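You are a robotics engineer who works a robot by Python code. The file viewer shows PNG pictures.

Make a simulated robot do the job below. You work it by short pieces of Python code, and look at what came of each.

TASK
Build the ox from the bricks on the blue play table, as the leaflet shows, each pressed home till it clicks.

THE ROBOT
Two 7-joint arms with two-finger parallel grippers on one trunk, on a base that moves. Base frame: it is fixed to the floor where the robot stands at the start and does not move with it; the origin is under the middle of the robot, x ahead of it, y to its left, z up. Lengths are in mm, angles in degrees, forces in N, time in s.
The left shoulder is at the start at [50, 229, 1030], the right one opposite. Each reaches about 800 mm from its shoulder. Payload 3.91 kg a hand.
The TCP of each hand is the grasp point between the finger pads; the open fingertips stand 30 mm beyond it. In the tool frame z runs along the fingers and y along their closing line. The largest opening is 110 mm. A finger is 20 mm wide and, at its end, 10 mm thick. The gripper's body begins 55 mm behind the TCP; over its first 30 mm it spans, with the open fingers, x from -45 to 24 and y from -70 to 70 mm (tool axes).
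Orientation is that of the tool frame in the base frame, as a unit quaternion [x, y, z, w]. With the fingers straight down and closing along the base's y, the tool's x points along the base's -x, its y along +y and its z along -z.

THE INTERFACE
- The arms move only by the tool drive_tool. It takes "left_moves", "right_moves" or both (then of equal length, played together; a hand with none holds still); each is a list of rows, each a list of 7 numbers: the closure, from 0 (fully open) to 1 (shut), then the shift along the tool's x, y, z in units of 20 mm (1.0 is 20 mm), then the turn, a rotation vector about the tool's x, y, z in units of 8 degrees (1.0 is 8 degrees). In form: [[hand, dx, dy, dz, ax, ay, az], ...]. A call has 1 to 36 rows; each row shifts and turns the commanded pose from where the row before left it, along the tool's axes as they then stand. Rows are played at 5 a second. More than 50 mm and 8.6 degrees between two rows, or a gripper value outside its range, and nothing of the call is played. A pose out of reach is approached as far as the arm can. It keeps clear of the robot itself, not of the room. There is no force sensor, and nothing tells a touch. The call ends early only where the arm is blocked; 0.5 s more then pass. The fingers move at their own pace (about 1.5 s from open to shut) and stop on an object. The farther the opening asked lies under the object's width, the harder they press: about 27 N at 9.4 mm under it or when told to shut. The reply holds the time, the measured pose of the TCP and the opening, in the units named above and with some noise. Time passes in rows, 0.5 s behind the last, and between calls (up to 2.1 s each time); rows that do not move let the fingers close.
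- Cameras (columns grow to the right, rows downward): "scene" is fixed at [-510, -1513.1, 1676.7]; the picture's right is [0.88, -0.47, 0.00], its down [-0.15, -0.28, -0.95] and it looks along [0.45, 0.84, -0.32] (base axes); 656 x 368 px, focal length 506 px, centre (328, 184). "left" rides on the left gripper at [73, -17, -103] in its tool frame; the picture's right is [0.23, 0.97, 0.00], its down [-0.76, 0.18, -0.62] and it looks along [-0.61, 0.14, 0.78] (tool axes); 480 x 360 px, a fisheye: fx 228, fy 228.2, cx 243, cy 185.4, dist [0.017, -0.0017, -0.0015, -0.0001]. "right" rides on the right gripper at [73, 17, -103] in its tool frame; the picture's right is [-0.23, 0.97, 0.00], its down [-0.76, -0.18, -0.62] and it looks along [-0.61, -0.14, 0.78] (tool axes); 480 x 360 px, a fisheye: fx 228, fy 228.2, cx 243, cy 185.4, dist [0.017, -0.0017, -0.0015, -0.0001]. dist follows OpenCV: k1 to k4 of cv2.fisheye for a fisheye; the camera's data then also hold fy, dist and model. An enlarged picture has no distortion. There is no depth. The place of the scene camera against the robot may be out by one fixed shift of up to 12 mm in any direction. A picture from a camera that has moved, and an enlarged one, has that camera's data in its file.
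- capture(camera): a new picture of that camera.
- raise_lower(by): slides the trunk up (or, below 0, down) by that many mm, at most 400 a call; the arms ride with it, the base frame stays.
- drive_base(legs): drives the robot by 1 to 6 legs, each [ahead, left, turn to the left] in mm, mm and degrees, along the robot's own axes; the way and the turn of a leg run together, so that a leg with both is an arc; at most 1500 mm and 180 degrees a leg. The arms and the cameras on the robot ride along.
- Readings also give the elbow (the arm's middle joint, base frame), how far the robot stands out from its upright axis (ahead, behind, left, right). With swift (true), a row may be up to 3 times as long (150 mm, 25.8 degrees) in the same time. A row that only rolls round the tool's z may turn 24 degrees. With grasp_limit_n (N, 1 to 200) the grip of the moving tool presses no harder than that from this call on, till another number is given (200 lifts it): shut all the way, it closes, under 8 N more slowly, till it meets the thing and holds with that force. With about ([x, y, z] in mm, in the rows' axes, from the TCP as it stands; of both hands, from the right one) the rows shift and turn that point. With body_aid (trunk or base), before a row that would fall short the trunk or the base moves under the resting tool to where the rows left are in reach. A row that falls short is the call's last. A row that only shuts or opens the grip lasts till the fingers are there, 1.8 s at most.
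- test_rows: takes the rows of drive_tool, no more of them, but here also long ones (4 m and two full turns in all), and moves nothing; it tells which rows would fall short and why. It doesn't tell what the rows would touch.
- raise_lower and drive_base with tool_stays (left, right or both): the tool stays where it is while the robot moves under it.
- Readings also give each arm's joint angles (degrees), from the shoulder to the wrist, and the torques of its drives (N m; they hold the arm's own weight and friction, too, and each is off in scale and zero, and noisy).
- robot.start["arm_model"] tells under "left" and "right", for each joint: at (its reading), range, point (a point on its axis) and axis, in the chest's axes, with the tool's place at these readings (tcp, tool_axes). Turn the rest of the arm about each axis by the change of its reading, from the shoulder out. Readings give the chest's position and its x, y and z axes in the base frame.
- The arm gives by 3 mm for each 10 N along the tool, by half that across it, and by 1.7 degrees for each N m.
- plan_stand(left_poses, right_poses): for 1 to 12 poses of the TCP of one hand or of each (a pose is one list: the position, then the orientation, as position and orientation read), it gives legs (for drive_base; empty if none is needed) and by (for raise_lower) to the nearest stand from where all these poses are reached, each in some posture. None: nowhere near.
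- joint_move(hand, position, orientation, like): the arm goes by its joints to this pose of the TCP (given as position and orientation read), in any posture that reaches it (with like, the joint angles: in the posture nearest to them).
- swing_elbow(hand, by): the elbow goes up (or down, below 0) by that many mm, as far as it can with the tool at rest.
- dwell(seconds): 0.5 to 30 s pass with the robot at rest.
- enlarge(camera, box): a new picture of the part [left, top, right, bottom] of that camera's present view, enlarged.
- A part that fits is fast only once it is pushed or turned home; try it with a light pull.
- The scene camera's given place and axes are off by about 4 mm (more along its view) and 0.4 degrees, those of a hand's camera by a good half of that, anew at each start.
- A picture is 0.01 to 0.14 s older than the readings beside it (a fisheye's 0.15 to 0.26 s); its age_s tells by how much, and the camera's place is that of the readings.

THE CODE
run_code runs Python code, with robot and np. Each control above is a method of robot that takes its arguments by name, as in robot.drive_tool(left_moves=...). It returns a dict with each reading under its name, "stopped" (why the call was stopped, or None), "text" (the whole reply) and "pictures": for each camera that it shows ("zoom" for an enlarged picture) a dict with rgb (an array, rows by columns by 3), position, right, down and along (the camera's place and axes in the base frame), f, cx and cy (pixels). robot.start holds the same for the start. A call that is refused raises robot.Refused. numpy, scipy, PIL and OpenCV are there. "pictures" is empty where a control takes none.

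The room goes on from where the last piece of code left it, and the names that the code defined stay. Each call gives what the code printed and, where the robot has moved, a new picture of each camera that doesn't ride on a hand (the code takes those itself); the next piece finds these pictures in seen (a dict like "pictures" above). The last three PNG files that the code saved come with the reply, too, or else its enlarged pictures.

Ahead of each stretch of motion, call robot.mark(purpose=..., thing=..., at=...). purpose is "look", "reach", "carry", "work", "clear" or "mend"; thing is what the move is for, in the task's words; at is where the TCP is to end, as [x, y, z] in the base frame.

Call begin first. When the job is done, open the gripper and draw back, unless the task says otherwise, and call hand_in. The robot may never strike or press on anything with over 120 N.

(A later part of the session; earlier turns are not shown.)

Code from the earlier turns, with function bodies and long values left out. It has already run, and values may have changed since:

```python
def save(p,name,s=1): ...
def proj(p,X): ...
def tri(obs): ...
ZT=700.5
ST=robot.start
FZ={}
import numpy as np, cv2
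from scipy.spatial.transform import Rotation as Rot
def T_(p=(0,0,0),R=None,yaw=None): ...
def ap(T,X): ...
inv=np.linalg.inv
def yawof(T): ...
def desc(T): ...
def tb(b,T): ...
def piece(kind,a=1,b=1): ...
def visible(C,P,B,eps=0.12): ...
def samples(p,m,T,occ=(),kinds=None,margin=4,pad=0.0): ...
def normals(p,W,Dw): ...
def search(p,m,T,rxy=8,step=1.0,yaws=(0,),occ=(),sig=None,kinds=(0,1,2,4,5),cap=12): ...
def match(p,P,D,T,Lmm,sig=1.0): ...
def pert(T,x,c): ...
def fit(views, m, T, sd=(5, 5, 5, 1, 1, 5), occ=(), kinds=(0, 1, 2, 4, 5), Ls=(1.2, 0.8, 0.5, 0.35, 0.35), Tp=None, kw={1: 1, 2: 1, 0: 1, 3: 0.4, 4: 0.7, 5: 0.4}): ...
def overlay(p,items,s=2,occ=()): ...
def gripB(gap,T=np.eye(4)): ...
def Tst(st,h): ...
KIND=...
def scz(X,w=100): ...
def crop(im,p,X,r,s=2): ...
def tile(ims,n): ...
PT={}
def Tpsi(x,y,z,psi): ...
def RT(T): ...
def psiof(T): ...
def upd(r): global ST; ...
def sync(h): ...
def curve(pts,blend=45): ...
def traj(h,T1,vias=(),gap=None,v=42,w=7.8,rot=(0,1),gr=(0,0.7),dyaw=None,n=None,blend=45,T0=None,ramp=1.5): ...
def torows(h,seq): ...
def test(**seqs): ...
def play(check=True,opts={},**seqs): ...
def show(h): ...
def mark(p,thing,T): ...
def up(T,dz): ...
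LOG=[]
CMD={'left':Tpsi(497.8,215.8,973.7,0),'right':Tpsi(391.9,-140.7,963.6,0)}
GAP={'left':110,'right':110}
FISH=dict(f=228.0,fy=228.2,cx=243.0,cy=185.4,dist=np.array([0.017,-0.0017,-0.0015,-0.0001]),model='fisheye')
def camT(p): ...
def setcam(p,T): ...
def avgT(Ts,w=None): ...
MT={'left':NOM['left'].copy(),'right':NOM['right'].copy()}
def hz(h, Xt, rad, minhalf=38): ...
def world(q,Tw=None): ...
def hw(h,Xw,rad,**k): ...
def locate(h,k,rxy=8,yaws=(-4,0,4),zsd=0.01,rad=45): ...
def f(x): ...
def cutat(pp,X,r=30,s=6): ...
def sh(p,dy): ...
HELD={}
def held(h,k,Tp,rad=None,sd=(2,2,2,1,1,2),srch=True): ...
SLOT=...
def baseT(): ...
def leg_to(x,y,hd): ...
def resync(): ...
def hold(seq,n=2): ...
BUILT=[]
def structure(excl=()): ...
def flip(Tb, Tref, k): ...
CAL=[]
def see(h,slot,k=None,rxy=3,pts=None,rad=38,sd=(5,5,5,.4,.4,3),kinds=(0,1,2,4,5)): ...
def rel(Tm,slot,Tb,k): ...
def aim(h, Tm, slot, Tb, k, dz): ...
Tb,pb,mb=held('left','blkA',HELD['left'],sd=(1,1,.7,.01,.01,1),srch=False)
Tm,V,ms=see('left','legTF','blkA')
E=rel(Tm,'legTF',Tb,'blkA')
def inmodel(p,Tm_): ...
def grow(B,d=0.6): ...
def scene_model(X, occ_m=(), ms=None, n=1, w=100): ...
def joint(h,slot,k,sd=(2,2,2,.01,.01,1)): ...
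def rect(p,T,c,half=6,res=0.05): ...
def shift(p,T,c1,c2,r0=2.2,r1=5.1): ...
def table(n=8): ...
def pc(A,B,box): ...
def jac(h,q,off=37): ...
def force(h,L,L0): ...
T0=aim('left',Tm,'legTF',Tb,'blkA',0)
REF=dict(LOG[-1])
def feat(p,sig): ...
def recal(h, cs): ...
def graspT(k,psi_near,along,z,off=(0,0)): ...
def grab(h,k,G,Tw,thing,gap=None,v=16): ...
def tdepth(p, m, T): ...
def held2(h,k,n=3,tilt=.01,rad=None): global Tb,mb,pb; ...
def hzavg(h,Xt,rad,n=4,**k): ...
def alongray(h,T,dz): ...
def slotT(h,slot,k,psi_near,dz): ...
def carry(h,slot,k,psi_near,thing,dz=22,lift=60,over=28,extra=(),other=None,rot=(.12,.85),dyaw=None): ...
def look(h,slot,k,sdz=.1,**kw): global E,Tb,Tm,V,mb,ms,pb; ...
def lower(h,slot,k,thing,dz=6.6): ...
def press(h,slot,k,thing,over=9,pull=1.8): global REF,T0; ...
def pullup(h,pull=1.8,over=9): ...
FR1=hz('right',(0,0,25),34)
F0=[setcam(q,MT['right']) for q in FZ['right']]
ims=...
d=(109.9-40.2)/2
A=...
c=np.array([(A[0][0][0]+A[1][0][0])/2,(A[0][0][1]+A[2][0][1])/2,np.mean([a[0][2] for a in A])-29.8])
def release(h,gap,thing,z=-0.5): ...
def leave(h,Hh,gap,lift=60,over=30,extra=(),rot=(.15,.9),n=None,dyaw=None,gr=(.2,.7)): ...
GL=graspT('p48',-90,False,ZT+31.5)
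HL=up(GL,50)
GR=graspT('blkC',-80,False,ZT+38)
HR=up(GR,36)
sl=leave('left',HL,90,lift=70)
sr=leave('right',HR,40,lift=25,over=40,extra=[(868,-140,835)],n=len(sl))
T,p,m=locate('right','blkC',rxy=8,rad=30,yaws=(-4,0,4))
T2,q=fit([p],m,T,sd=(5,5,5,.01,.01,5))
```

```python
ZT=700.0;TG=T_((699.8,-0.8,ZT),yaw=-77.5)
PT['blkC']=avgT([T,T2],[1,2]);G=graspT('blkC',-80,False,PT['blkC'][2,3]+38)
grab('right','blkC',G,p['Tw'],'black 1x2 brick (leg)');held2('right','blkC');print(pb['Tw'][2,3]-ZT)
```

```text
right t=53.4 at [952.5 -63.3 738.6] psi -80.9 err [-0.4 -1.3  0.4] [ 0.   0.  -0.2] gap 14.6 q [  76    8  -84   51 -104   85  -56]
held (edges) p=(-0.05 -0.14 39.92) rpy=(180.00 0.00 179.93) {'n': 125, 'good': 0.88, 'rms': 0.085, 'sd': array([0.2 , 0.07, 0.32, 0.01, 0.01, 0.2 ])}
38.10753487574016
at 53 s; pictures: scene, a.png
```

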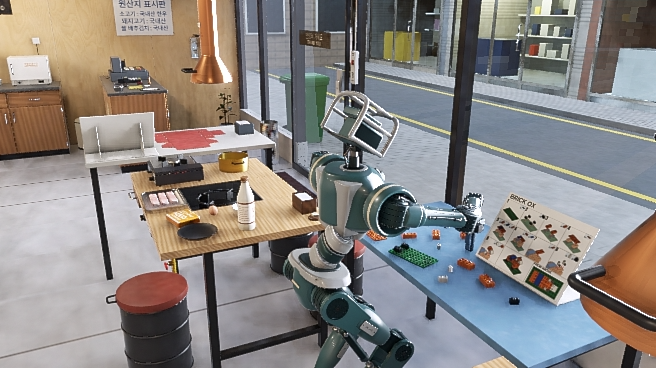

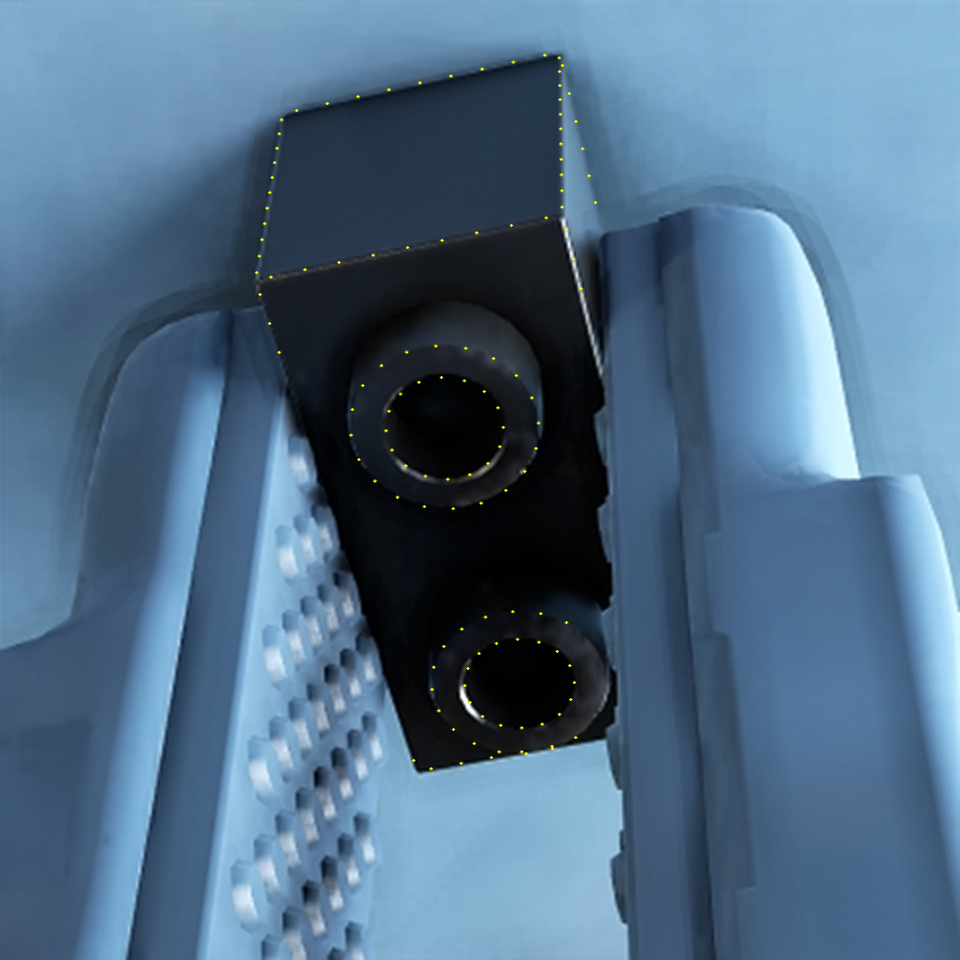

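```python
carry('right','legHF','blkC',-77,'black 1x2 brick (leg)')
look('right','legHF','blkC',rxy=5,sd=(5,5,5,1,1,3))
recal('right',CAL[-1:])
held2('right','blkC');save(overlay(pb,[(mb,Tb)],s=1.5),'b.png')
look('right','legHF','blkC',rxy=5,sd=(5,5,5,1,1,3))
```

```text
right t=56.3 at [730.2 -26.1 770.5] psi -77.9 err [-0.1  0.7  2.2] [-0.11  0.23 -0.34] gap 14.6 q [  73   22  -86  111 -106   93  -14]
held p=(-0.03 -0.07 39.91) rpy=(-180.00 0.00 179.97) 0.93 0.077
model in tool p=(31.97 -23.73 70.53) rpy=(-179.73 -0.13 179.64) {'n': 1613, 'good': 0.92, 'rms': 0.065, 'sd': array([0.02, 0.02, 0.07, 0.08, 0.06, 0.02])}
model in world p=(700.43 -0.21 698.62) rpy=(0.05 -0.02 -77.50)
piece vs slot p=(0.08 -0.40 24.18) rpy=(-0.27 -0.13 -0.33)
mount tilt [ 0.05  0.02 -0.  ]
held (edges) p=(0.08 -0.02 39.70) rpy=(-180.00 0.00 179.93) {'n': 123, 'good': 0.93, 'rms': 0.074, 'sd': array([0.2 , 0.07, 0.33, 0.01, 0.01, 0.2 ])}
held p=(0.09 -0.02 39.70) rpy=(-180.00 0.00 179.93) 0.92 0.075
model in tool p=(31.98 -23.76 70.50) rpy=(-179.78 -0.16 179.64) {'n': 1612, 'good': 0.92, 'rms': 0.065, 'sd': array([0.02, 0.02, 0.07, 0.08, 0.06, 0.02])}
model in world p=(700.39 -0.20 698.65) rpy=(-0.00 0.00 -77.50)
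piece vs slot p=(-0.04 -0.34 24.40) rpy=(-0.22 -0.16 -0.29)
at 56 s; pictures: scene, b.png, a.png
```

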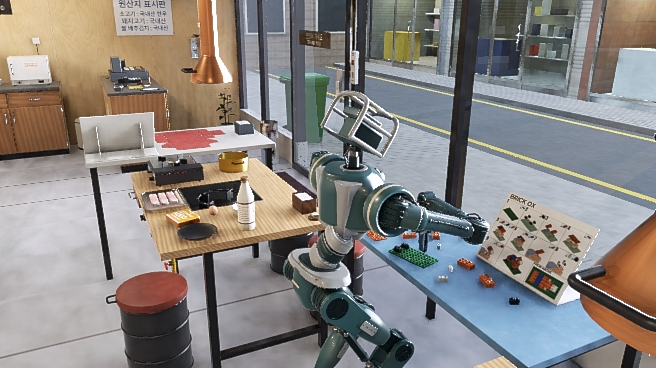

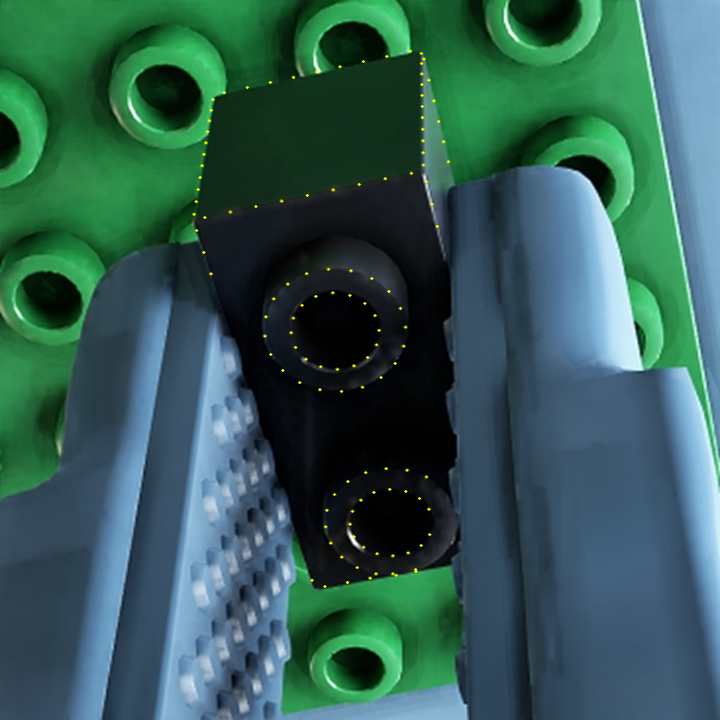

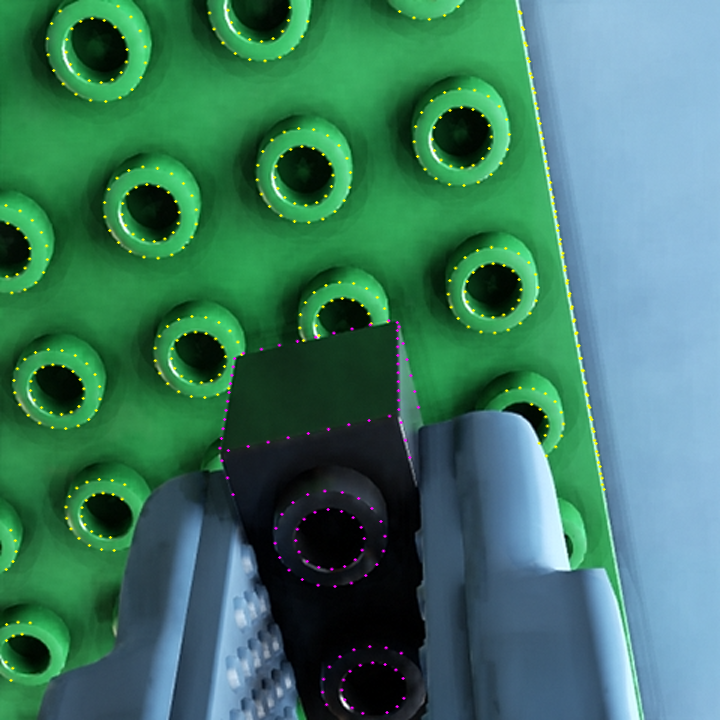

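```python
HELD['right']=alongray('right',HELD['right'],-0.3);Tb=HELD['right']
def seat(h,slot,k,thing,over=9,pull=2.2,tol=.45,**kw):
    lower(h,slot,k,thing);look(h,slot,k,**kw)
    if np.abs(E[:2,3]).max()>tol or abs(yawof(E))>.6: print('NOT PRESSED');return
    press(h,slot,k,thing,over=over,pull=pull);look(h,slot,k,sdz=.3,sd=(5,5,5,2,2,3),**kw)
seat('right','legHF','blkC','black 1x2 brick (leg)');table(3)
```

```text
right t=57.6 at [732.  -25.5 750.9] psi -77.4 err [1.3 1.3 0.7] [-0.09  0.07 -0.14] gap 14.6 q [  71   22  -88  110 -108   92  -15]
held p=(0.25 0.03 39.41) rpy=(-180.00 0.00 179.86) 0.92 0.078
model in tool p=(31.17 -25.48 52.52) rpy=(-179.90 -0.15 -179.83) {'n': 1577, 'good': 0.92, 'rms': 0.068, 'sd': array([0.02, 0.03, 0.06, 0.08, 0.05, 0.02])}
model in world p=(700.06 -0.24 698.20) rpy=(-0.03 0.02 -77.59)
piece vs slot p=(-1.19 1.62 6.75) rpy=(-0.10 -0.15 0.31)
NOT PRESSED
right 56.3 cmd [31.95 24.14 31.32] seen-cmd [ 0.1  -0.45  2.17] read-cmd [-0.63 -0.1   2.18] yaw -0.29 -0.34
right 56.3 cmd [31.95 24.14 31.32] seen-cmd [ 0.1  -0.45  2.17] read-cmd [-0.63 -0.1   2.18] yaw -0.29 -0.34
right 57.6 cmd [32.11 24.51 13.23] seen-cmd [-1.06  1.09  2.34] read-cmd [-0.98  1.53  0.67] yaw -0.06 -0.14
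at 58 s; pictures: scene, a.png
```

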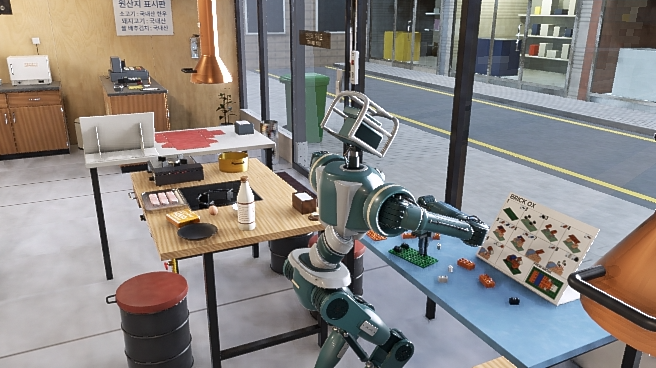

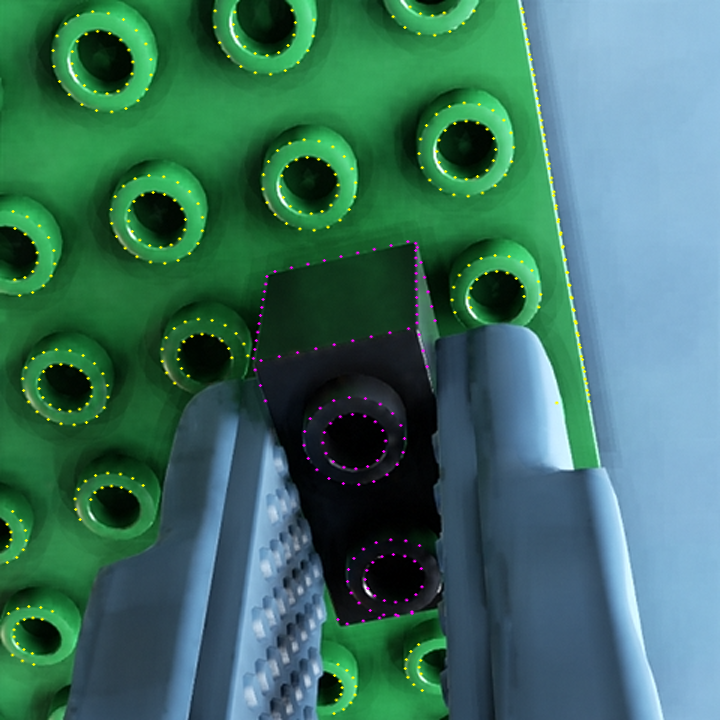

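```python
def nudge(h,slot,k,thing,dz=5.4,**kw):
    T1=aim(h,Tm,slot,Tb,k,dz);d=CMD[h][2,3]-T1[2,3];mark('carry',thing,up(T1,-dz))
    play(**{h:[(up(T1,d*.6),GAP[h]),(T1,GAP[h]),(T1,GAP[h])]},check=False);look(h,slot,k,**kw)
nudge('right','legHF','blkC','black 1x2 brick (leg)');table(3)
for L in LOG[-4:]: print(L['time'],L['right_joint angles'],L['chest position'],L['right_joint torques'])
print(TG[:3,:3].T@jac('right',ST['right_joint angles'])*1000*np.pi/180)
```

```text
right t=58.3 at [730.2 -28.2 750.5] psi -77.4 err [0.8 0.2 1.6] [-0.09  0.07  0.17] gap 14.6 q [  71   22  -88  110 -108   92  -15]
held p=(0.24 0.02 39.41) rpy=(-180.00 0.00 179.85) 0.93 0.08
model in tool p=(32.59 -24.07 51.56) rpy=(-179.89 -0.13 -179.84) {'n': 1584, 'good': 0.92, 'rms': 0.067, 'sd': array([0.02, 0.03, 0.06, 0.08, 0.05, 0.02])}
model in world p=(699.72 -0.90 698.05) rpy=(0.04 0.03 -77.56)
piece vs slot p=(0.25 0.21 5.78) rpy=(-0.11 -0.13 0.31)
right 56.3 cmd [31.95 24.14 31.32] seen-cmd [ 0.1  -0.45  2.17] read-cmd [-0.63 -0.1   2.18] yaw -0.29 -0.34
right 57.6 cmd [32.11 24.51 13.23] seen-cmd [-1.06  1.09  2.34] read-cmd [-0.98  1.53  0.67] yaw -0.06 -0.14
right 58.3 cmd [33.3  22.89 11.87] seen-cmd [-0.81  1.3   2.72] read-cmd [0.08 0.8  1.63] yaw -359.75 -359.83
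53.4 [75.8, 7.9, -83.5, 51.4, -103.8, 84.9, -55.9] [372.1, 0.6, 1034.5] [20.12, -1.06, 7.38, 1.27, 0.01, 0.14, -0.05]
56.3 [72.8, 21.6, -86.2, 111.3, -105.8, 93.4, -13.5] [372.2, 0.6, 1034.5] [14.46, -0.93, 9.18, 0.99, -0.07, 0.14, -0.08]
57.6 [71.2, 21.5, -87.8, 110.0, -107.9, 91.6, -14.7] [372.1, 0.6, 1034.6] [13.85, -0.55, 9.08, 1.32, -0.04, 0.11, 0.0]
58.3 [71.1, 21.8, -87.9, 110.4, -108.0, 91.5, -14.7] [372.1, 0.6, 1034.5] [14.26, -0.64, 9.23, 1.55, 0.02, 0.11, -0.09]
[[ 1.21  7.46 -2.54 -2.7  -0.99  3.84 -0.  ]
 [ 5.46  1.77  3.78 -4.34 -3.84 -0.99 -0.  ]
 [ 5.38 -1.14  5.1   1.64  0.01  0.01  0.  ]]
at 58 s; pictures: scene, a.png
```

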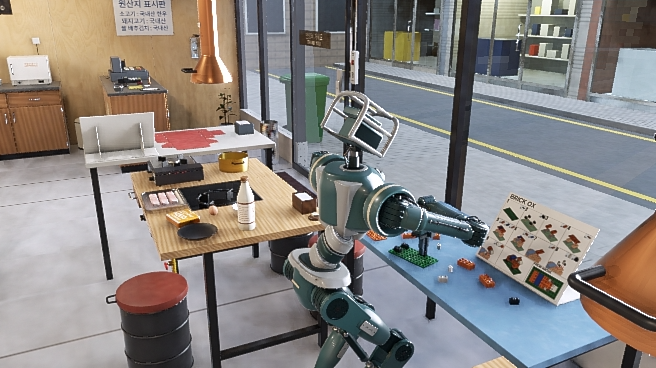

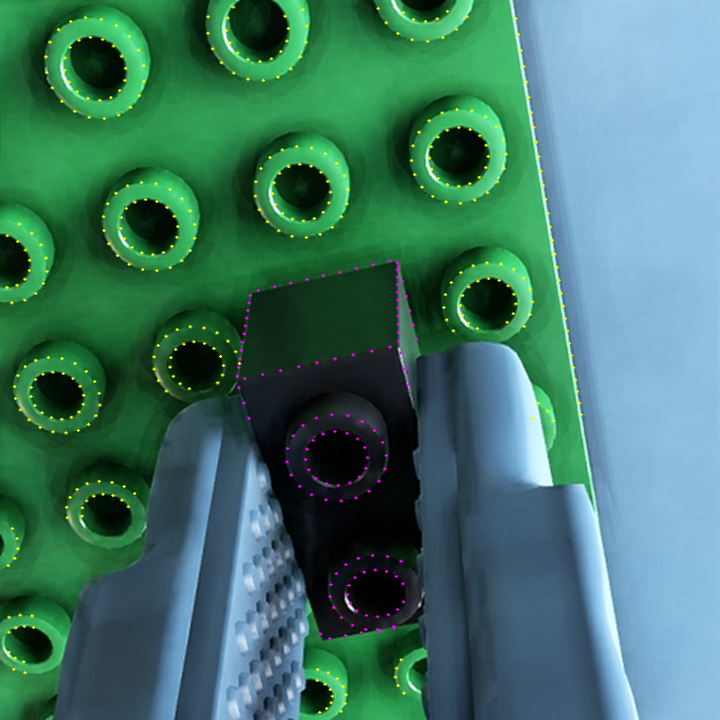

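```python
press('right','legHF','blkC','black 1x2 brick (leg)',over=9,pull=2.5);look('right','legHF','blkC',sdz=.3,sd=(5,5,5,2,2,3));table(2)
```

```text
right t=59.9 at [728.4 -27.5 748.3] psi -78.0 err [-0.7  0.6 14.2] [-0.31 -0.2  -0.09] gap 14.7 q [  71   22  -88  110 -109   91  -14]
force [ 0.47 -2.29 36.16]
right t=61.1 at [729.8 -27.3 746.5] psi -78.0 err [0.7 0.8 0.9] [-0.18  0.14 -0.09] gap 14.6 q [  71   22  -88  110 -109   91  -14]
held p=(-0.22 -0.05 39.22) rpy=(-180.00 0.00 179.68) 0.95 0.071
model in tool p=(32.35 -24.08 44.66) rpy=(-179.96 -0.12 179.65) {'n': 1461, 'good': 0.92, 'rms': 0.068, 'sd': array([0.02, 0.03, 0.06, 0.08, 0.05, 0.02])}
model in world p=(699.78 0.10 701.44) rpy=(-0.10 -0.04 -77.61)
piece vs slot p=(0.70 -0.16 -0.91) rpy=(-0.04 -0.13 -0.02)
right 58.3 cmd [33.3  22.89 11.87] seen-cmd [-0.81  1.3   2.72] read-cmd [0.08 0.8  1.63] yaw -359.75 -359.83
right 61.1 cmd [33.04 22.69  8.59] seen-cmd [-0.56  1.2  -0.88] read-cmd [-0.58  0.75  0.91] yaw 0.05 -0.09
at 61 s; pictures: scene, a.png
```

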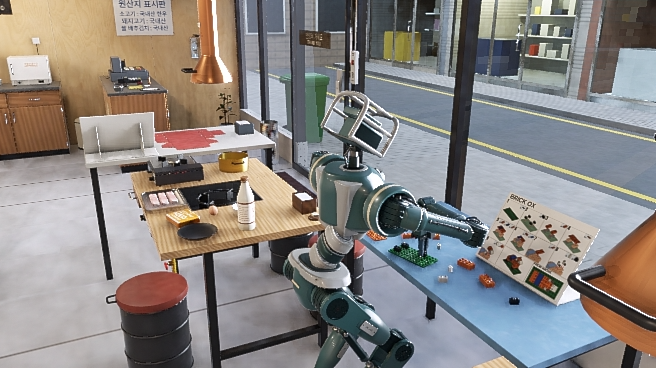

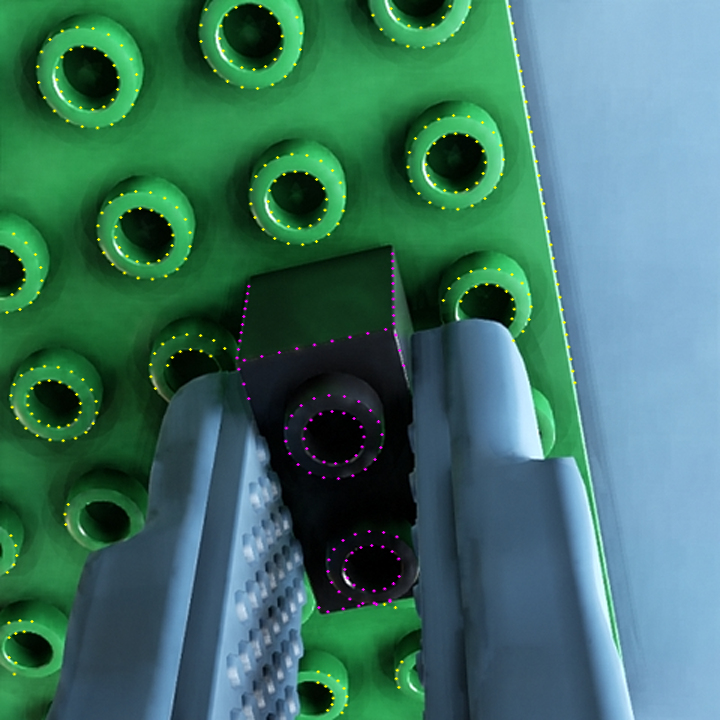

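```python
BUILT.append(('blkC','legHF'))
release('right',28,'black 1x2 brick (leg)',z=-1.0)
GR=graspT('blkD',-28,False,ZT+37);HR=up(GR,36);mark('reach','black 1x2 brick (leg)',GR)
r=play(right=hold(leave('right',HR,40,lift=60)))
def hoverloc(h,k,rad=30,rxy=8,yaws=(-4,0,4),bias=0):
    global PW
    T,p,m=locate(h,k,rxy=rxy,rad=rad,yaws=yaws);rnd=len(KIND[k])==1
    T2,q=fit([p],m,T,sd=(5,5,3,.01,.01,.01 if rnd else 5));T2,q=fit([p],m,T2,sd=(5,5,3,.01,.01,.01 if rnd else 5));print(desc(T2),q,'moved',(T2[:3,3]-PT[k][:3,3]).round(1))
    d=T2[:3,3]-p['position'];T2[:3,3]+=d*bias/d[2];PT[k]=T2;PW=p['Tw']
    save(overlay(p,[(m,T2)],s=1.2),'b.png');return q['good']
g=hoverloc('right','blkD',bias=.7)
if g>.7:
    G=graspT('blkD',-28,False,PT['blkD'][2,3]+38);grab('right','blkD',G,PW,'black 1x2 brick (leg)');held2('right','blkD');print(pb['Tw'][2,3]-ZT)
```

```text
right t=61.9 at [730.  -27.6 742.9] psi -78.0 err [0.9 0.5 0.8] [-0.25  0.05 -0.09] gap 28.5 q [  70   22  -89  110 -109   91  -14]
right t=65.2 at [ 796.7 -459.1  773.7] psi -28.5 err [0.8 1.2 0.7] [ 0.11  0.44 -0.31] gap 39.8 q [  70   77  -78   94  -95   83 -135]
right blkD p=(796.35 -454.68 700.00) rpy=(-0.00 0.00 -27.51) 0.53 0.87 0.104
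p=(797.19 -455.40 697.73) rpy=(-0.00 -0.00 -27.58) {'n': 190, 'good': 0.95, 'rms': 0.068, 'sd': array([0.15, 0.13, 0.4 , 0.01, 0.01, 0.16])} moved [ 1.3  4.9 -2.8]
right t=67.0 at [ 796.3 -456.1  737.9] psi -27.2 err [-0.3 -0.   1.7] [-0.09  0.61  0.09] gap 14.5 q [  66   75  -80   92  -97   78 -136]
held (edges) p=(-1.09 -0.15 39.70) rpy=(-180.00 0.00 -179.82) {'n': 120, 'good': 0.82, 'rms': 0.109, 'sd': array([0.21, 0.08, 0.35, 0.01, 0.01, 0.22])}
36.88228302932339
at 67 s; pictures: scene, b.png, a.png
```

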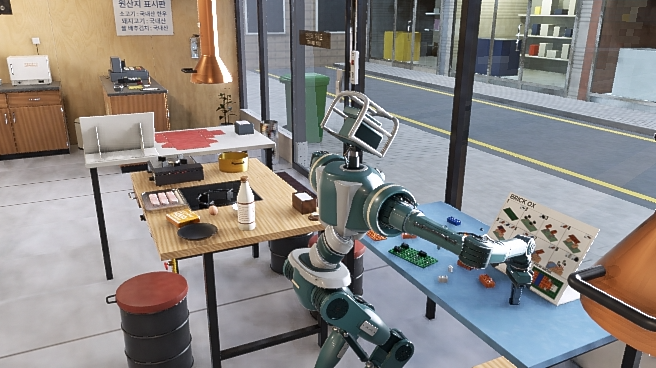

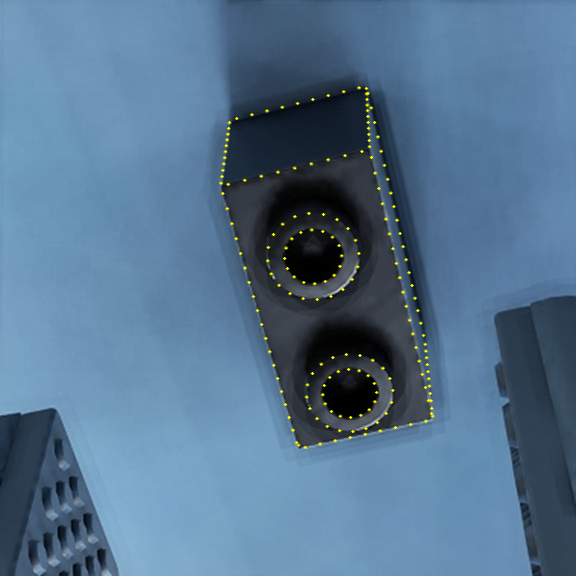

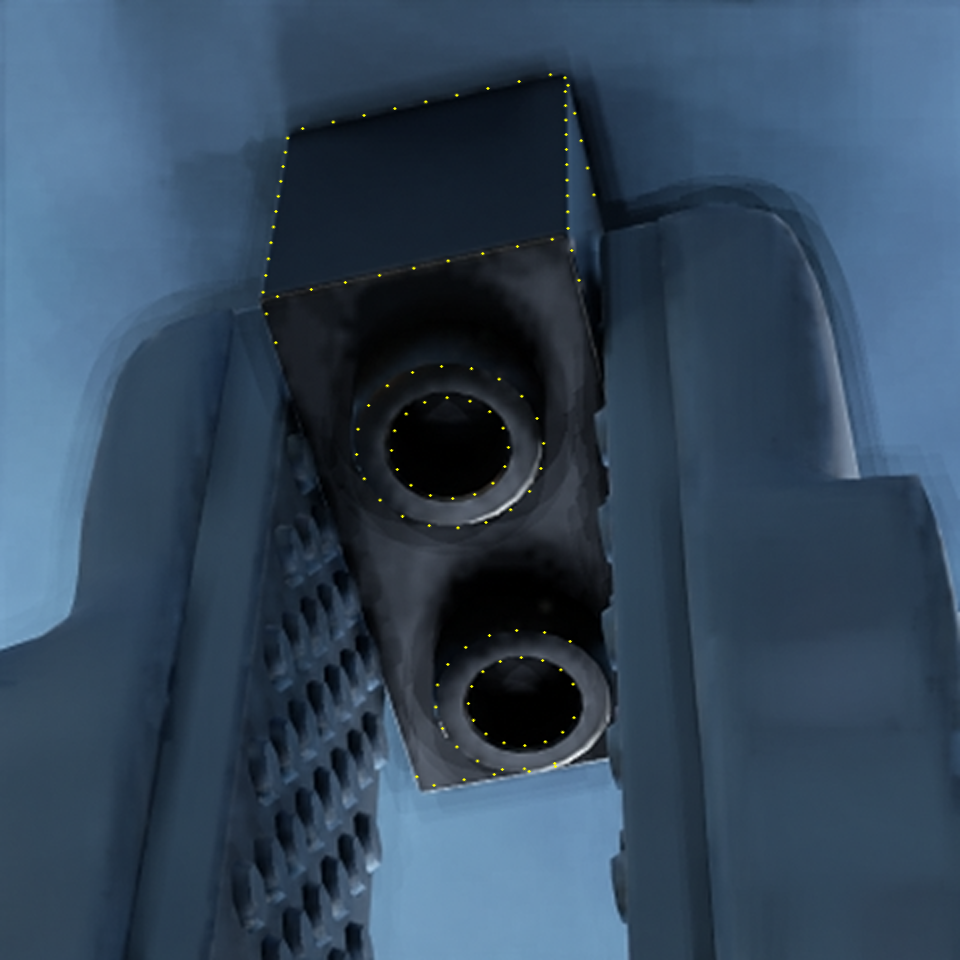

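```python
def leveled(h):
    # the piece lay flat when it was gripped: take its pitch about the closing line from the tool's tilt then
    up_t=RT(pb['Tw']).inv().apply([0,0,1]);T=HELD[h];z=T[:3,2]
    a=np.degrees(np.arctan2(up_t[0],-up_t[2])-np.arctan2(z[0],-z[2]));print('pitch',a)
    HELD[h]=pert(T,np.r_[0,0,0,0,-a,0],ap(T,[0,0,15]))
def aim(h,Tm,slot,Tb,k,dz,tilt=0):
    Ts=Tm@SLOT[slot]@T_((0,0,dz));Tb=flip(Tb,Ts,k)
    rv=Rot.from_matrix((Ts@inv(Tb))[:3,:3]).as_rotvec();rv[:2]*=tilt
    D=T_(R=Rot.from_rotvec(rv));D[:3,3]=Ts[:3,3]-D[:3,:3]@Tb[:3,3]
    return CMD[h]@D
def lower(h,slot,k,thing,dz=7.0):
    T1=aim(h,Tm,slot,Tb,k,dz,tilt=.8);d=CMD[h][2,3]-T1[2,3];mark('carry',thing,up(T1,-dz))
    play(**{h:[(up(T1,d*f),GAP[h]) for f in(.72,.4,.15,0,0)]},check=False)
def press(h,slot,k,thing,over=9,pull=2.0,wig=0.55):
    global T0,REF
    T0=aim(h,Tm,slot,Tb,k,0);REF=dict(LOG[-1]);mark('work',thing,T0);z0=CMD[h][2,3]-T0[2,3]
    S=[up(T0,z) for z in(5.0,4.0,3.0) if z<z0-.3]
    if wig:
        for i,z in enumerate((2.6,2.2,1.8,1.4,1.0)):
            T=up(T0,z);T[:2,3]+=wig*np.array([np.cos(i*1.4),np.sin(i*1.4)]);S.append(T)
    S+=[up(T0,z) for z in np.linspace(-.5,-over,max(3,int(over/2.4)))]
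    play(**{h:[(T,GAP[h]) for T in S]},check=False);print('force',force(h,ST,REF)[0])
    if pull is not None: pullup(h,pull,over)
def seat(h,slot,k,thing,over=9,pull=2.0,tol=.6,wig=.55,**kw):
    lower(h,slot,k,thing);look(h,slot,k,**kw)
    if np.abs(E[:2,3]).max()>2.5 or abs(yawof(E))>1.5: print('NOT PRESSED');return
    if np.linalg.norm(E[:2,3])>tol: nudge(h,slot,k,thing,**kw)
    if np.linalg.norm(E[:2,3])>.8 or abs(yawof(E))>.6: print('NOT PRESSED');return
    press(h,slot,k,thing,over=over,pull=pull,wig=wig);look(h,slot,k,sdz=.5,sd=(5,5,5,2,2,3),**kw)
print(desc(HELD['right']));leveled('right');print(desc(HELD['right']))
held2('right','blkD')
carry('right','legHN','blkD',-77,'black 1x2 brick (leg)')
a=HELD['right'].copy();held2('right','blkD');HELD['right']=alongray('right',avgT([a,HELD['right']]),-.4)
look('right','legHN','blkD',rxy=5)
if np.abs(E[:2,3]).max()<5: seat('right','legHN','blkD','black 1x2 brick (leg)')
table(4)
```

```text
p=(-1.09 -0.15 39.70) rpy=(-180.00 0.00 -179.82)
pitch 0.46149278219792145
p=(-1.21 -0.15 39.70) rpy=(-180.00 0.46 -179.82)
held (edges) p=(-1.20 -0.16 39.67) rpy=(-179.99 0.46 -179.82) {'n': 120, 'good': 0.85, 'rms': 0.097, 'sd': array([0.2 , 0.08, 0.34, 0.01, 0.01, 0.22])}
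right t=70.3 at [685.3 -36.2 767.6] psi -77.2 err [ 2.   0.1 -0.5] [-0.11  0.23  0.14] gap 14.5 q [  72   24  -87  121 -107   95   -7]
held (edges) p=(-0.96 -0.13 39.25) rpy=(-180.00 0.46 179.95) {'n': 122, 'good': 0.89, 'rms': 0.076, 'sd': array([0.19, 0.07, 0.32, 0.01, 0.01, 0.2 ])}
held p=(-0.85 -0.09 39.07) rpy=(-179.99 0.46 179.94) 0.91 0.077
model in tool p=(30.71 21.55 69.14) rpy=(-179.95 -0.15 -179.60) {'n': 2036, 'good': 0.92, 'rms': 0.073, 'sd': array([0.02, 0.02, 0.06, 0.07, 0.05, 0.02])}
model in world p=(699.92 -1.24 698.23) rpy=(-0.15 0.01 -77.57)
piece vs slot p=(-0.37 2.60 23.76) rpy=(-0.04 -0.61 0.45)
right t=71.4 at [682.4 -36.5 752. ] psi -77.7 err [1.5 1.  0.7] [0.05 0.23 0.12] gap 14.5 q [  70   24  -89  121 -109   93   -7]
held p=(-0.84 -0.08 39.06) rpy=(-179.99 0.46 179.89) 0.93 0.077
model in tool p=(31.05 24.62 54.37) rpy=(-179.90 0.58 179.95) {'n': 2090, 'good': 0.9, 'rms': 0.077, 'sd': array([0.02, 0.01, 0.06, 0.06, 0.04, 0.02])}
model in world p=(699.41 -0.35 697.15) rpy=(-0.11 -0.02 -77.60)
piece vs slot p=(0.02 -0.70 8.63) rpy=(-0.09 0.11 0.06)
right t=72.1 at [682.6 -35.7 748.4] psi -78.1 err [1.  1.7 0.3] [ 0.05  0.23 -0.31] gap 14.5 q [  69   24  -89  121 -110   93   -6]
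held p=(-0.83 -0.09 39.06) rpy=(-179.99 0.46 179.90) 0.96 0.07
model in tool p=(31.00 24.05 51.04) rpy=(-179.91 0.59 179.58) {'n': 2037, 'good': 0.9, 'rms': 0.077, 'sd': array([0.02, 0.01, 0.06, 0.06, 0.04, 0.02])}
model in world p=(699.61 -0.38 697.15) rpy=(-0.08 0.02 -77.73)
piece vs slot p=(-0.22 -0.36 5.29) rpy=(-0.09 0.12 -0.32)
right t=74.4 at [682.8 -36.4 742.7] psi -77.5 err [0.8 1.1 8.9] [-0.02  0.14  0.01] gap 14.5 q [  69   24  -90  120 -111   92   -7]
force [ 1.5  -1.45 22.  ]
right t=75.2 at [683.5 -34.7 744.2] psi -77.7 err [ 1.5  2.8 -0.6] [-0.13  0.38 -0.15] gap 14.5 q [  69   24  -89  120 -110   92   -7]
held p=(-0.80 -0.07 38.99) rpy=(-179.99 0.46 179.84) 0.95 0.07
model in tool p=(31.58 24.18 44.83) rpy=(-179.93 0.43 -179.99) {'n': 1893, 'good': 0.91, 'rms': 0.076, 'sd': array([0.02, 0.02, 0.06, 0.06, 0.04, 0.02])}
model in world p=(699.57 1.24 699.25) rpy=(-0.24 0.07 -77.64)
piece vs slot p=(0.43 -0.24 -0.77) rpy=(-0.07 -0.03 0.16)
right 70.3 cmd [ 31.12 -23.84  31.07] seen-cmd [-0.34  2.53  1.16] read-cmd [ 0.34  1.86 -0.47] yaw 0.22 0.14
right 71.4 cmd [ 31.46 -26.42  14.32] seen-cmd [-0.25  1.8   2.79] read-cmd [-0.75  1.59  0.69] yaw 0.22 0.11
right 72.1 cmd [ 31.45 -25.71  11.09] seen-cmd [-0.48  1.45  2.68] read-cmd [-1.48  1.25  0.32] yaw -0.09 -0.32
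right 75.2 cmd [ 31.68 -25.35   7.8 ] seen-cmd [-0.03  1.18 -0.17] read-cmd [-2.4   1.86 -0.59] yaw -359.98 -0.15
at 75 s; pictures: scene, a.png
```

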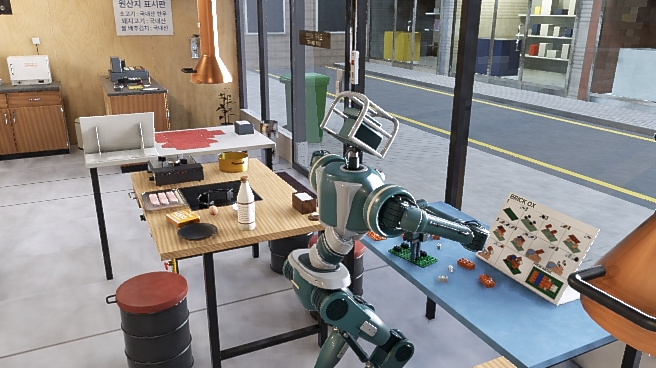

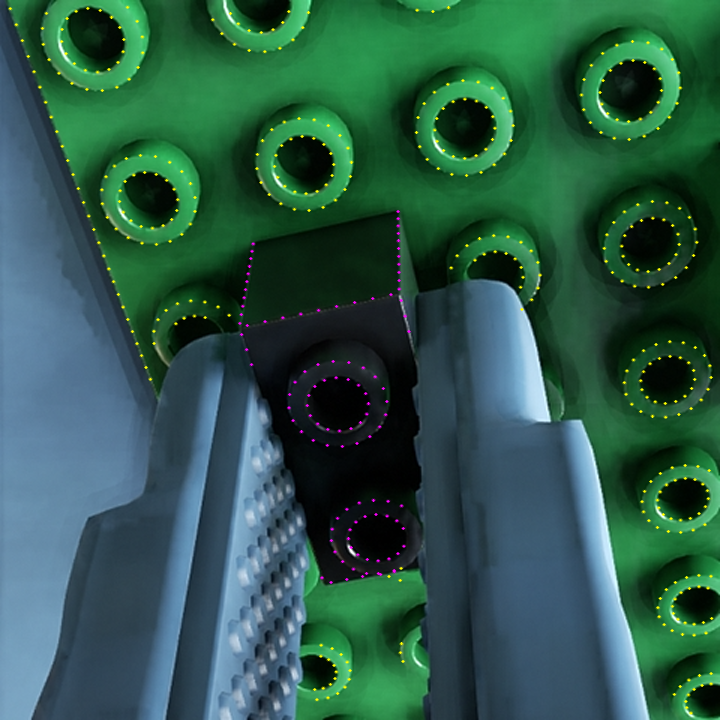

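```python
BUILT.append(('blkD','legHN'));TG=T_((699.7,-0.2,699.3),yaw=-77.6)
def see(h,slot,k=None,rxy=3,pts=None,rad=36,sd=(5,5,5,.4,.4,3),kinds=(0,1,2,4,5),Tm0=None):
    Tw=Tst(ST,h);Tm=inv(Tw)@TG if Tm0 is None else Tm0;ms=structure();c=ap(Tm,SLOT[slot][:3,3]);occ=[]
    if k is not None: occ=grow(piece(*KIND[k]).tr(HELD[h]).B)
    if pts is None:
        W=ap(Tm,ms.P[np.isin(ms.K,(1,2))]);C=MT[h][:3,3];W=W[visible(C,W,[tb(b,Tm) for b in ms.B]+occ+gripB(ST[h+'_finger_gap']))]
        U=(W-C)/np.linalg.norm(W-C,axis=1)[:,None];uv=proj(setcam(FISH,MT[h]),W);wt=((uv[:,1]>25)&(uv[:,0]>40)&(uv[:,0]<440))/(1+(np.linalg.norm(W-c,axis=1)/60)**2)
        pts=[c];left=wt.copy();u0=(c-C)/np.linalg.norm(c-C);left[U@u0>np.cos(.2)]=0
        for it in range(3):
            cand=U[::5];sc=((cand@U.T)>np.cos(.19))@left;i=sc.argmax()
            if sc[i]<8: break
            pts.append(C+cand[i]*np.linalg.norm(c-C));left[U@cand[i]>np.cos(.2)]=0
    V=[hz(h,x,rad) for x in pts]
    if rxy:
        i=int(np.argmax([len(samples(p,ms,Tm,occ,(1,2))[0]) for p in V]));Tm,s=search(V[i],ms,Tm,rxy=rxy,step=.6,yaws=(-.7,0,.7),occ=occ)
    Tm,q=fit(V,ms,Tm,sd=sd,occ=occ,kinds=kinds,Ls=(1.5,1.0,.6,.4,.35));Tm,q=fit(V,ms,Tm,sd=sd,occ=occ,kinds=kinds,Ls=(.8,.5,.35))
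    print('model in tool',desc(Tm),q['n'],q['good'],q['rms'],'| world',desc(V[0]['Tw']@Tm))
    CAL.append(dict(h=h,Tw=V[0]['Tw'],Tr=Tw,cmd=CMD[h].copy(),Tcm=inv(MT[h])@Tm,t=ST['time']))
    return Tm,V,ms
def show(h):
    T=Tst(ST,h);e=T[:3,3]-CMD[h][:3,3]
    print('%s t=%.1f at %s psi %.1f err %s gap %.1f q %s'%(h,ST['time'],T[:3,3].round(1),psiof(T),e.round(1),ST[h+'_finger_gap'],np.round(ST[h+'_joint angles']).astype(int)))
release('right',27,'black 1x2 brick (leg)',z=-0.3)
GR=graspT('orB',5,True,ZT+37);HR=up(GR,38);print(psiof(GR));mark('reach','orange 2x4 brick',GR)
r=play(right=hold(leave('right',HR,88,lift=65,rot=(.2,.95),gr=(.25,.7))))
g=hoverloc('right','orB',rad=45,bias=.2)
if g>.7:
    G=graspT('orB',5,True,PT['orB'][2,3]+37.5);grab('right','orB',G,PW,'orange 2x4 brick');held2('right','orB',tilt=.5);print(pb['Tw'][2,3]-ZT)
```

```text
right t=75.9 at [683.  -36.1 743.5] psi -77.7 err [1.  1.4 1. ] gap 26.4 q [  69   24  -90  120 -110   92   -7]
9.792859387872227
right t=79.5 at [ 841.5 -166.3  775.4] psi 9.8 err [1.2 0.6 0.4] gap 87.5 q [  78   39  -85   98 -100   88 -132]
right orB p=(838.10 -166.90 700.00) rpy=(0.00 0.00 -80.18) 0.55 0.61 0.13
p=(838.82 -166.99 698.47) rpy=(0.00 0.00 -80.24) {'n': 472, 'good': 0.97, 'rms': 0.081, 'sd': array([0.09, 0.03, 0.19, 0.01, 0.01, 0.09])} moved [-1.5 -0.1 -2. ]
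right t=81.8 at [ 839.1 -167.8  736.5] psi 9.8 err [1.1 0.6 0.4] gap 62.6 q [  74   39  -87   97 -103   84 -132]
held (edges) p=(-0.87 0.02 37.21) rpy=(-179.15 0.20 -89.98) {'n': 440, 'good': 0.91, 'rms': 0.081, 'sd': array([0.11, 0.09, 0.14, 0.21, 0.17, 0.14])}
held (studs 8) p=(-1.00 -0.01 37.41) rpy=(-179.15 0.20 -89.98)
36.1013199920269
at 82 s; pictures: scene, b.png, a.png
```

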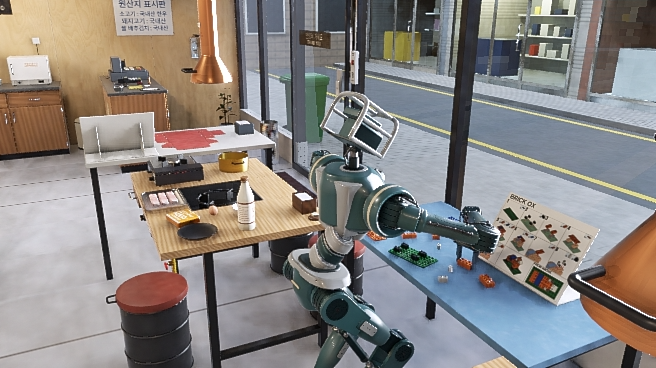

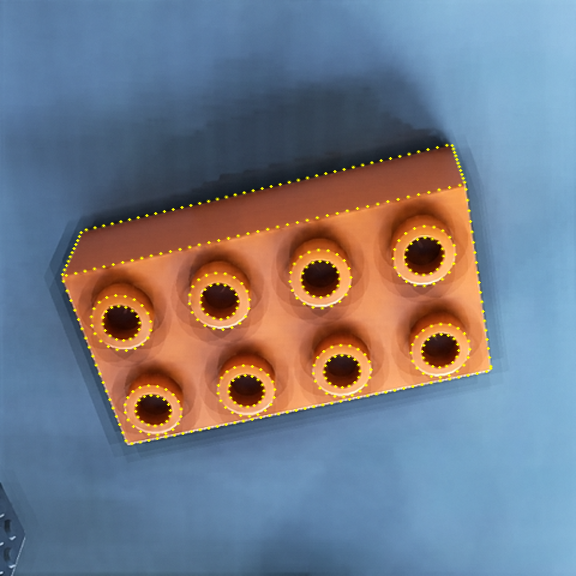

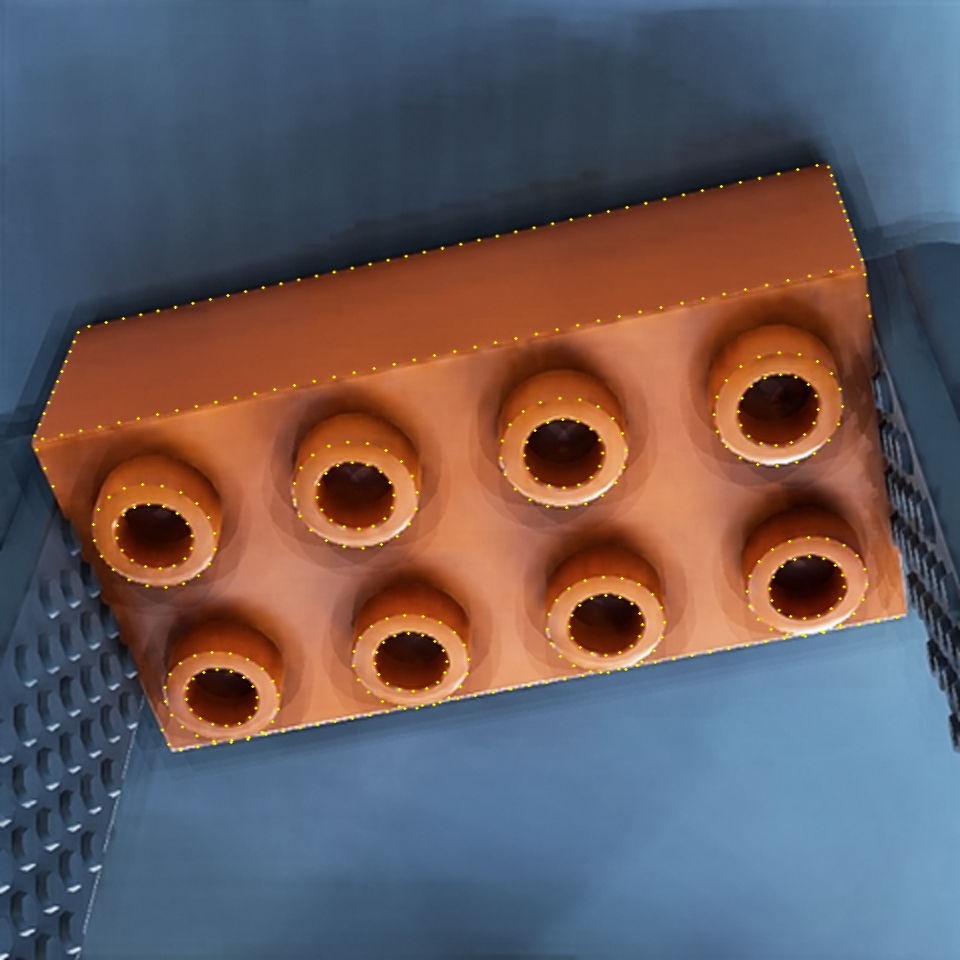

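```python
def square(h):
    P=HELD[h];HELD[h]=T_(P[:3,3],Rot.from_euler('xyz',[180,0,yawof(P)],degrees=True));leveled(h)
square('right');held2('right','orB')
carry('right','hipT','orB',-77,'orange 2x4 brick',lift=85,over=32)
a=HELD['right'].copy();held2('right','orB');HELD['right']=avgT([a,HELD['right']])
look('right','hipT','orB',rxy=5)
save(tile([overlay(v,[(ms,Tm),(mb,Tb)],s=1.2) for v in V],2),'a.png')
```

```text
pitch 0.24237313783483072
held (edges) p=(-0.60 0.15 37.08) rpy=(-179.76 0.00 -90.08) {'n': 440, 'good': 0.91, 'rms': 0.096, 'sd': array([0.09, 0.04, 0.14, 0.01, 0.01, 0.09])}
held (studs 8) p=(-0.64 0.14 37.14) rpy=(-179.76 0.00 -90.08)
right t=85.5 at [685.7  64.1 786.5] psi -77.7 err [-0.   1.4  2.5] gap 62.6 q [  76    4  -88  106 -103   94   -2]
held (edges) p=(-0.60 0.18 37.11) rpy=(-179.75 0.00 -90.07) {'n': 440, 'good': 0.91, 'rms': 0.093, 'sd': array([0.09, 0.04, 0.14, 0.01, 0.01, 0.08])}
held (studs 8) p=(-0.67 0.16 37.22) rpy=(-179.75 0.00 -90.07)
held p=(-0.61 0.18 37.13) rpy=(-179.75 0.00 -90.07) 0.92 0.092
model in tool p=(-66.36 -0.64 86.99) rpy=(-179.74 0.25 179.95) 1775 0.86 0.09 | world p=(699.14 0.58 698.64) rpy=(-0.09 0.04 -77.62)
piece vs slot p=(1.10 1.52 24.55) rpy=(0.01 0.26 0.01)
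at 86 s; pictures: scene, a.png
```

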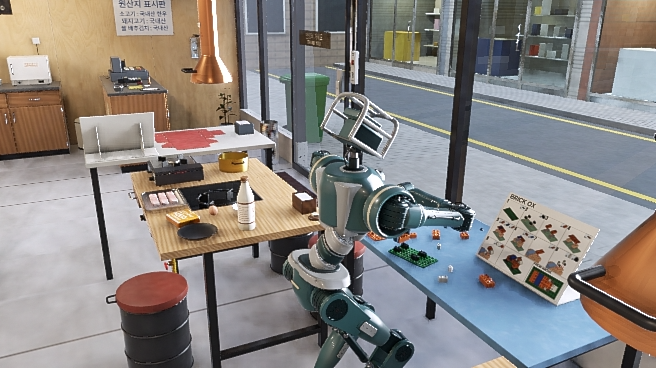

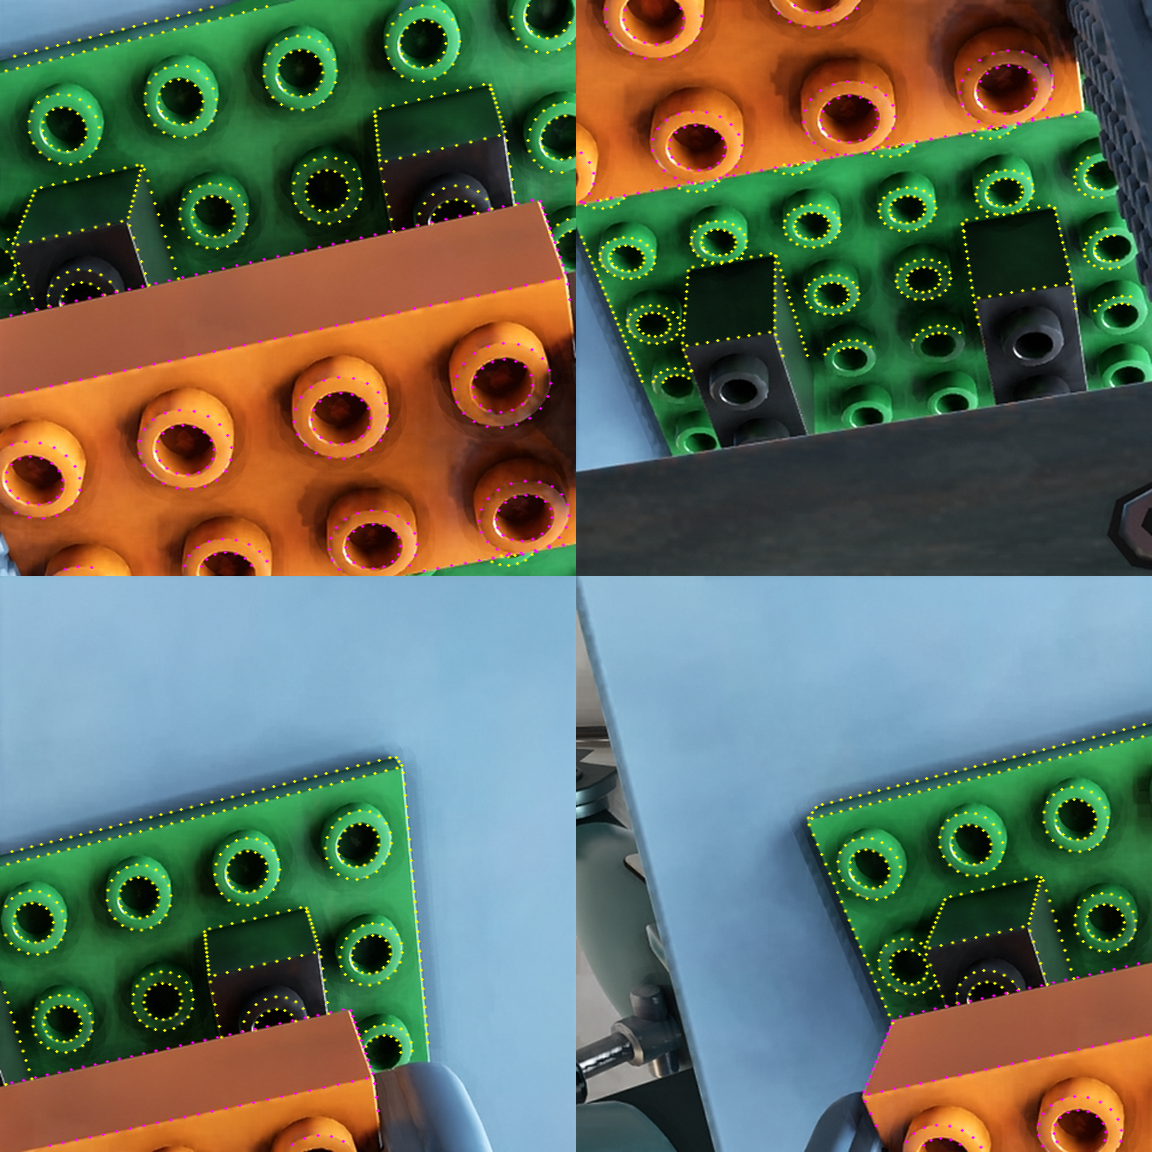

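```python
seat('right','hipT','orB','orange 2x4 brick',over=11);table(4)
```

```text
right t=86.8 at [686.5  62.7 768.6] psi -77.7 err [1.6 1.8 2.1] gap 62.6 q [  75    5  -90  106 -105   93   -2]
held p=(-0.62 0.17 37.13) rpy=(-179.75 0.00 -90.08) 0.91 0.094
model in tool p=(-63.11 -0.83 69.51) rpy=(179.86 -0.15 -179.97) 1692 0.87 0.089 | world p=(699.28 0.60 698.41) rpy=(-0.08 0.03 -77.68)
piece vs slot p=(0.89 -1.42 6.62) rpy=(-0.40 -0.14 0.12)
right t=87.5 at [686.   62.6 767.1] psi -77.5 err [2.2 0.5 1.8] gap 62.6 q [  75    5  -90  106 -105   93   -2]
held p=(-0.61 0.17 37.14) rpy=(-179.75 0.00 -90.07) 0.92 0.094
model in tool p=(-65.11 -0.17 68.91) rpy=(179.83 -0.06 -180.00) 1617 0.85 0.09 | world p=(699.39 -0.48 697.78) rpy=(-0.07 0.01 -77.54)
piece vs slot p=(0.25 0.53 6.10) rpy=(-0.30 -0.17 0.07)
right t=90.2 at [686.4  61.5 762.6] psi -78.1 err [ 2.8 -0.1 14.5] gap 62.6 q [  74    5  -91  106 -106   92   -2]
force [ 0.26 -3.34 34.87]
right t=91.2 at [684.7  61.2 762.7] psi -78.2 err [ 1.1 -0.4  1.6] gap 62.6 q [  74    5  -91  106 -106   92   -1]
held p=(-0.60 0.18 37.11) rpy=(-179.75 0.00 -90.08) 0.92 0.093
model in tool p=(-64.71 0.08 62.87) rpy=(179.85 0.14 179.94) 1572 0.88 0.086 | world p=(698.65 -1.46 698.72) rpy=(-0.04 -0.10 -78.12)
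piece vs slot p=(0.09 0.05 0.32) rpy=(-0.11 -0.15 0.02)
right 85.5 cmd [-64.46  -0.14  47.71] seen-cmd [-1.68  1.06  2.57] read-cmd [-1.53  0.03  2.49] yaw 0.02 0.01
right 86.8 cmd [-62.86  -1.16  30.17] seen-cmd [-0.33  1.88  2.18] read-cmd [-1.35  1.82  2.13] yaw -359.88 0.03
right 87.5 cmd [-64.29  -2.05  28.95] seen-cmd [-0.85  2.13  2.89] read-cmd [-0.03  2.21  1.85] yaw -359.8 -359.69
right 91.2 cmd [-63.77  -2.3   24.85] seen-cmd [-0.88  2.21  1.18] read-cmd [0.53 0.89 1.55] yaw 0.22 -0.36
at 91 s; pictures: scene, a.png
```

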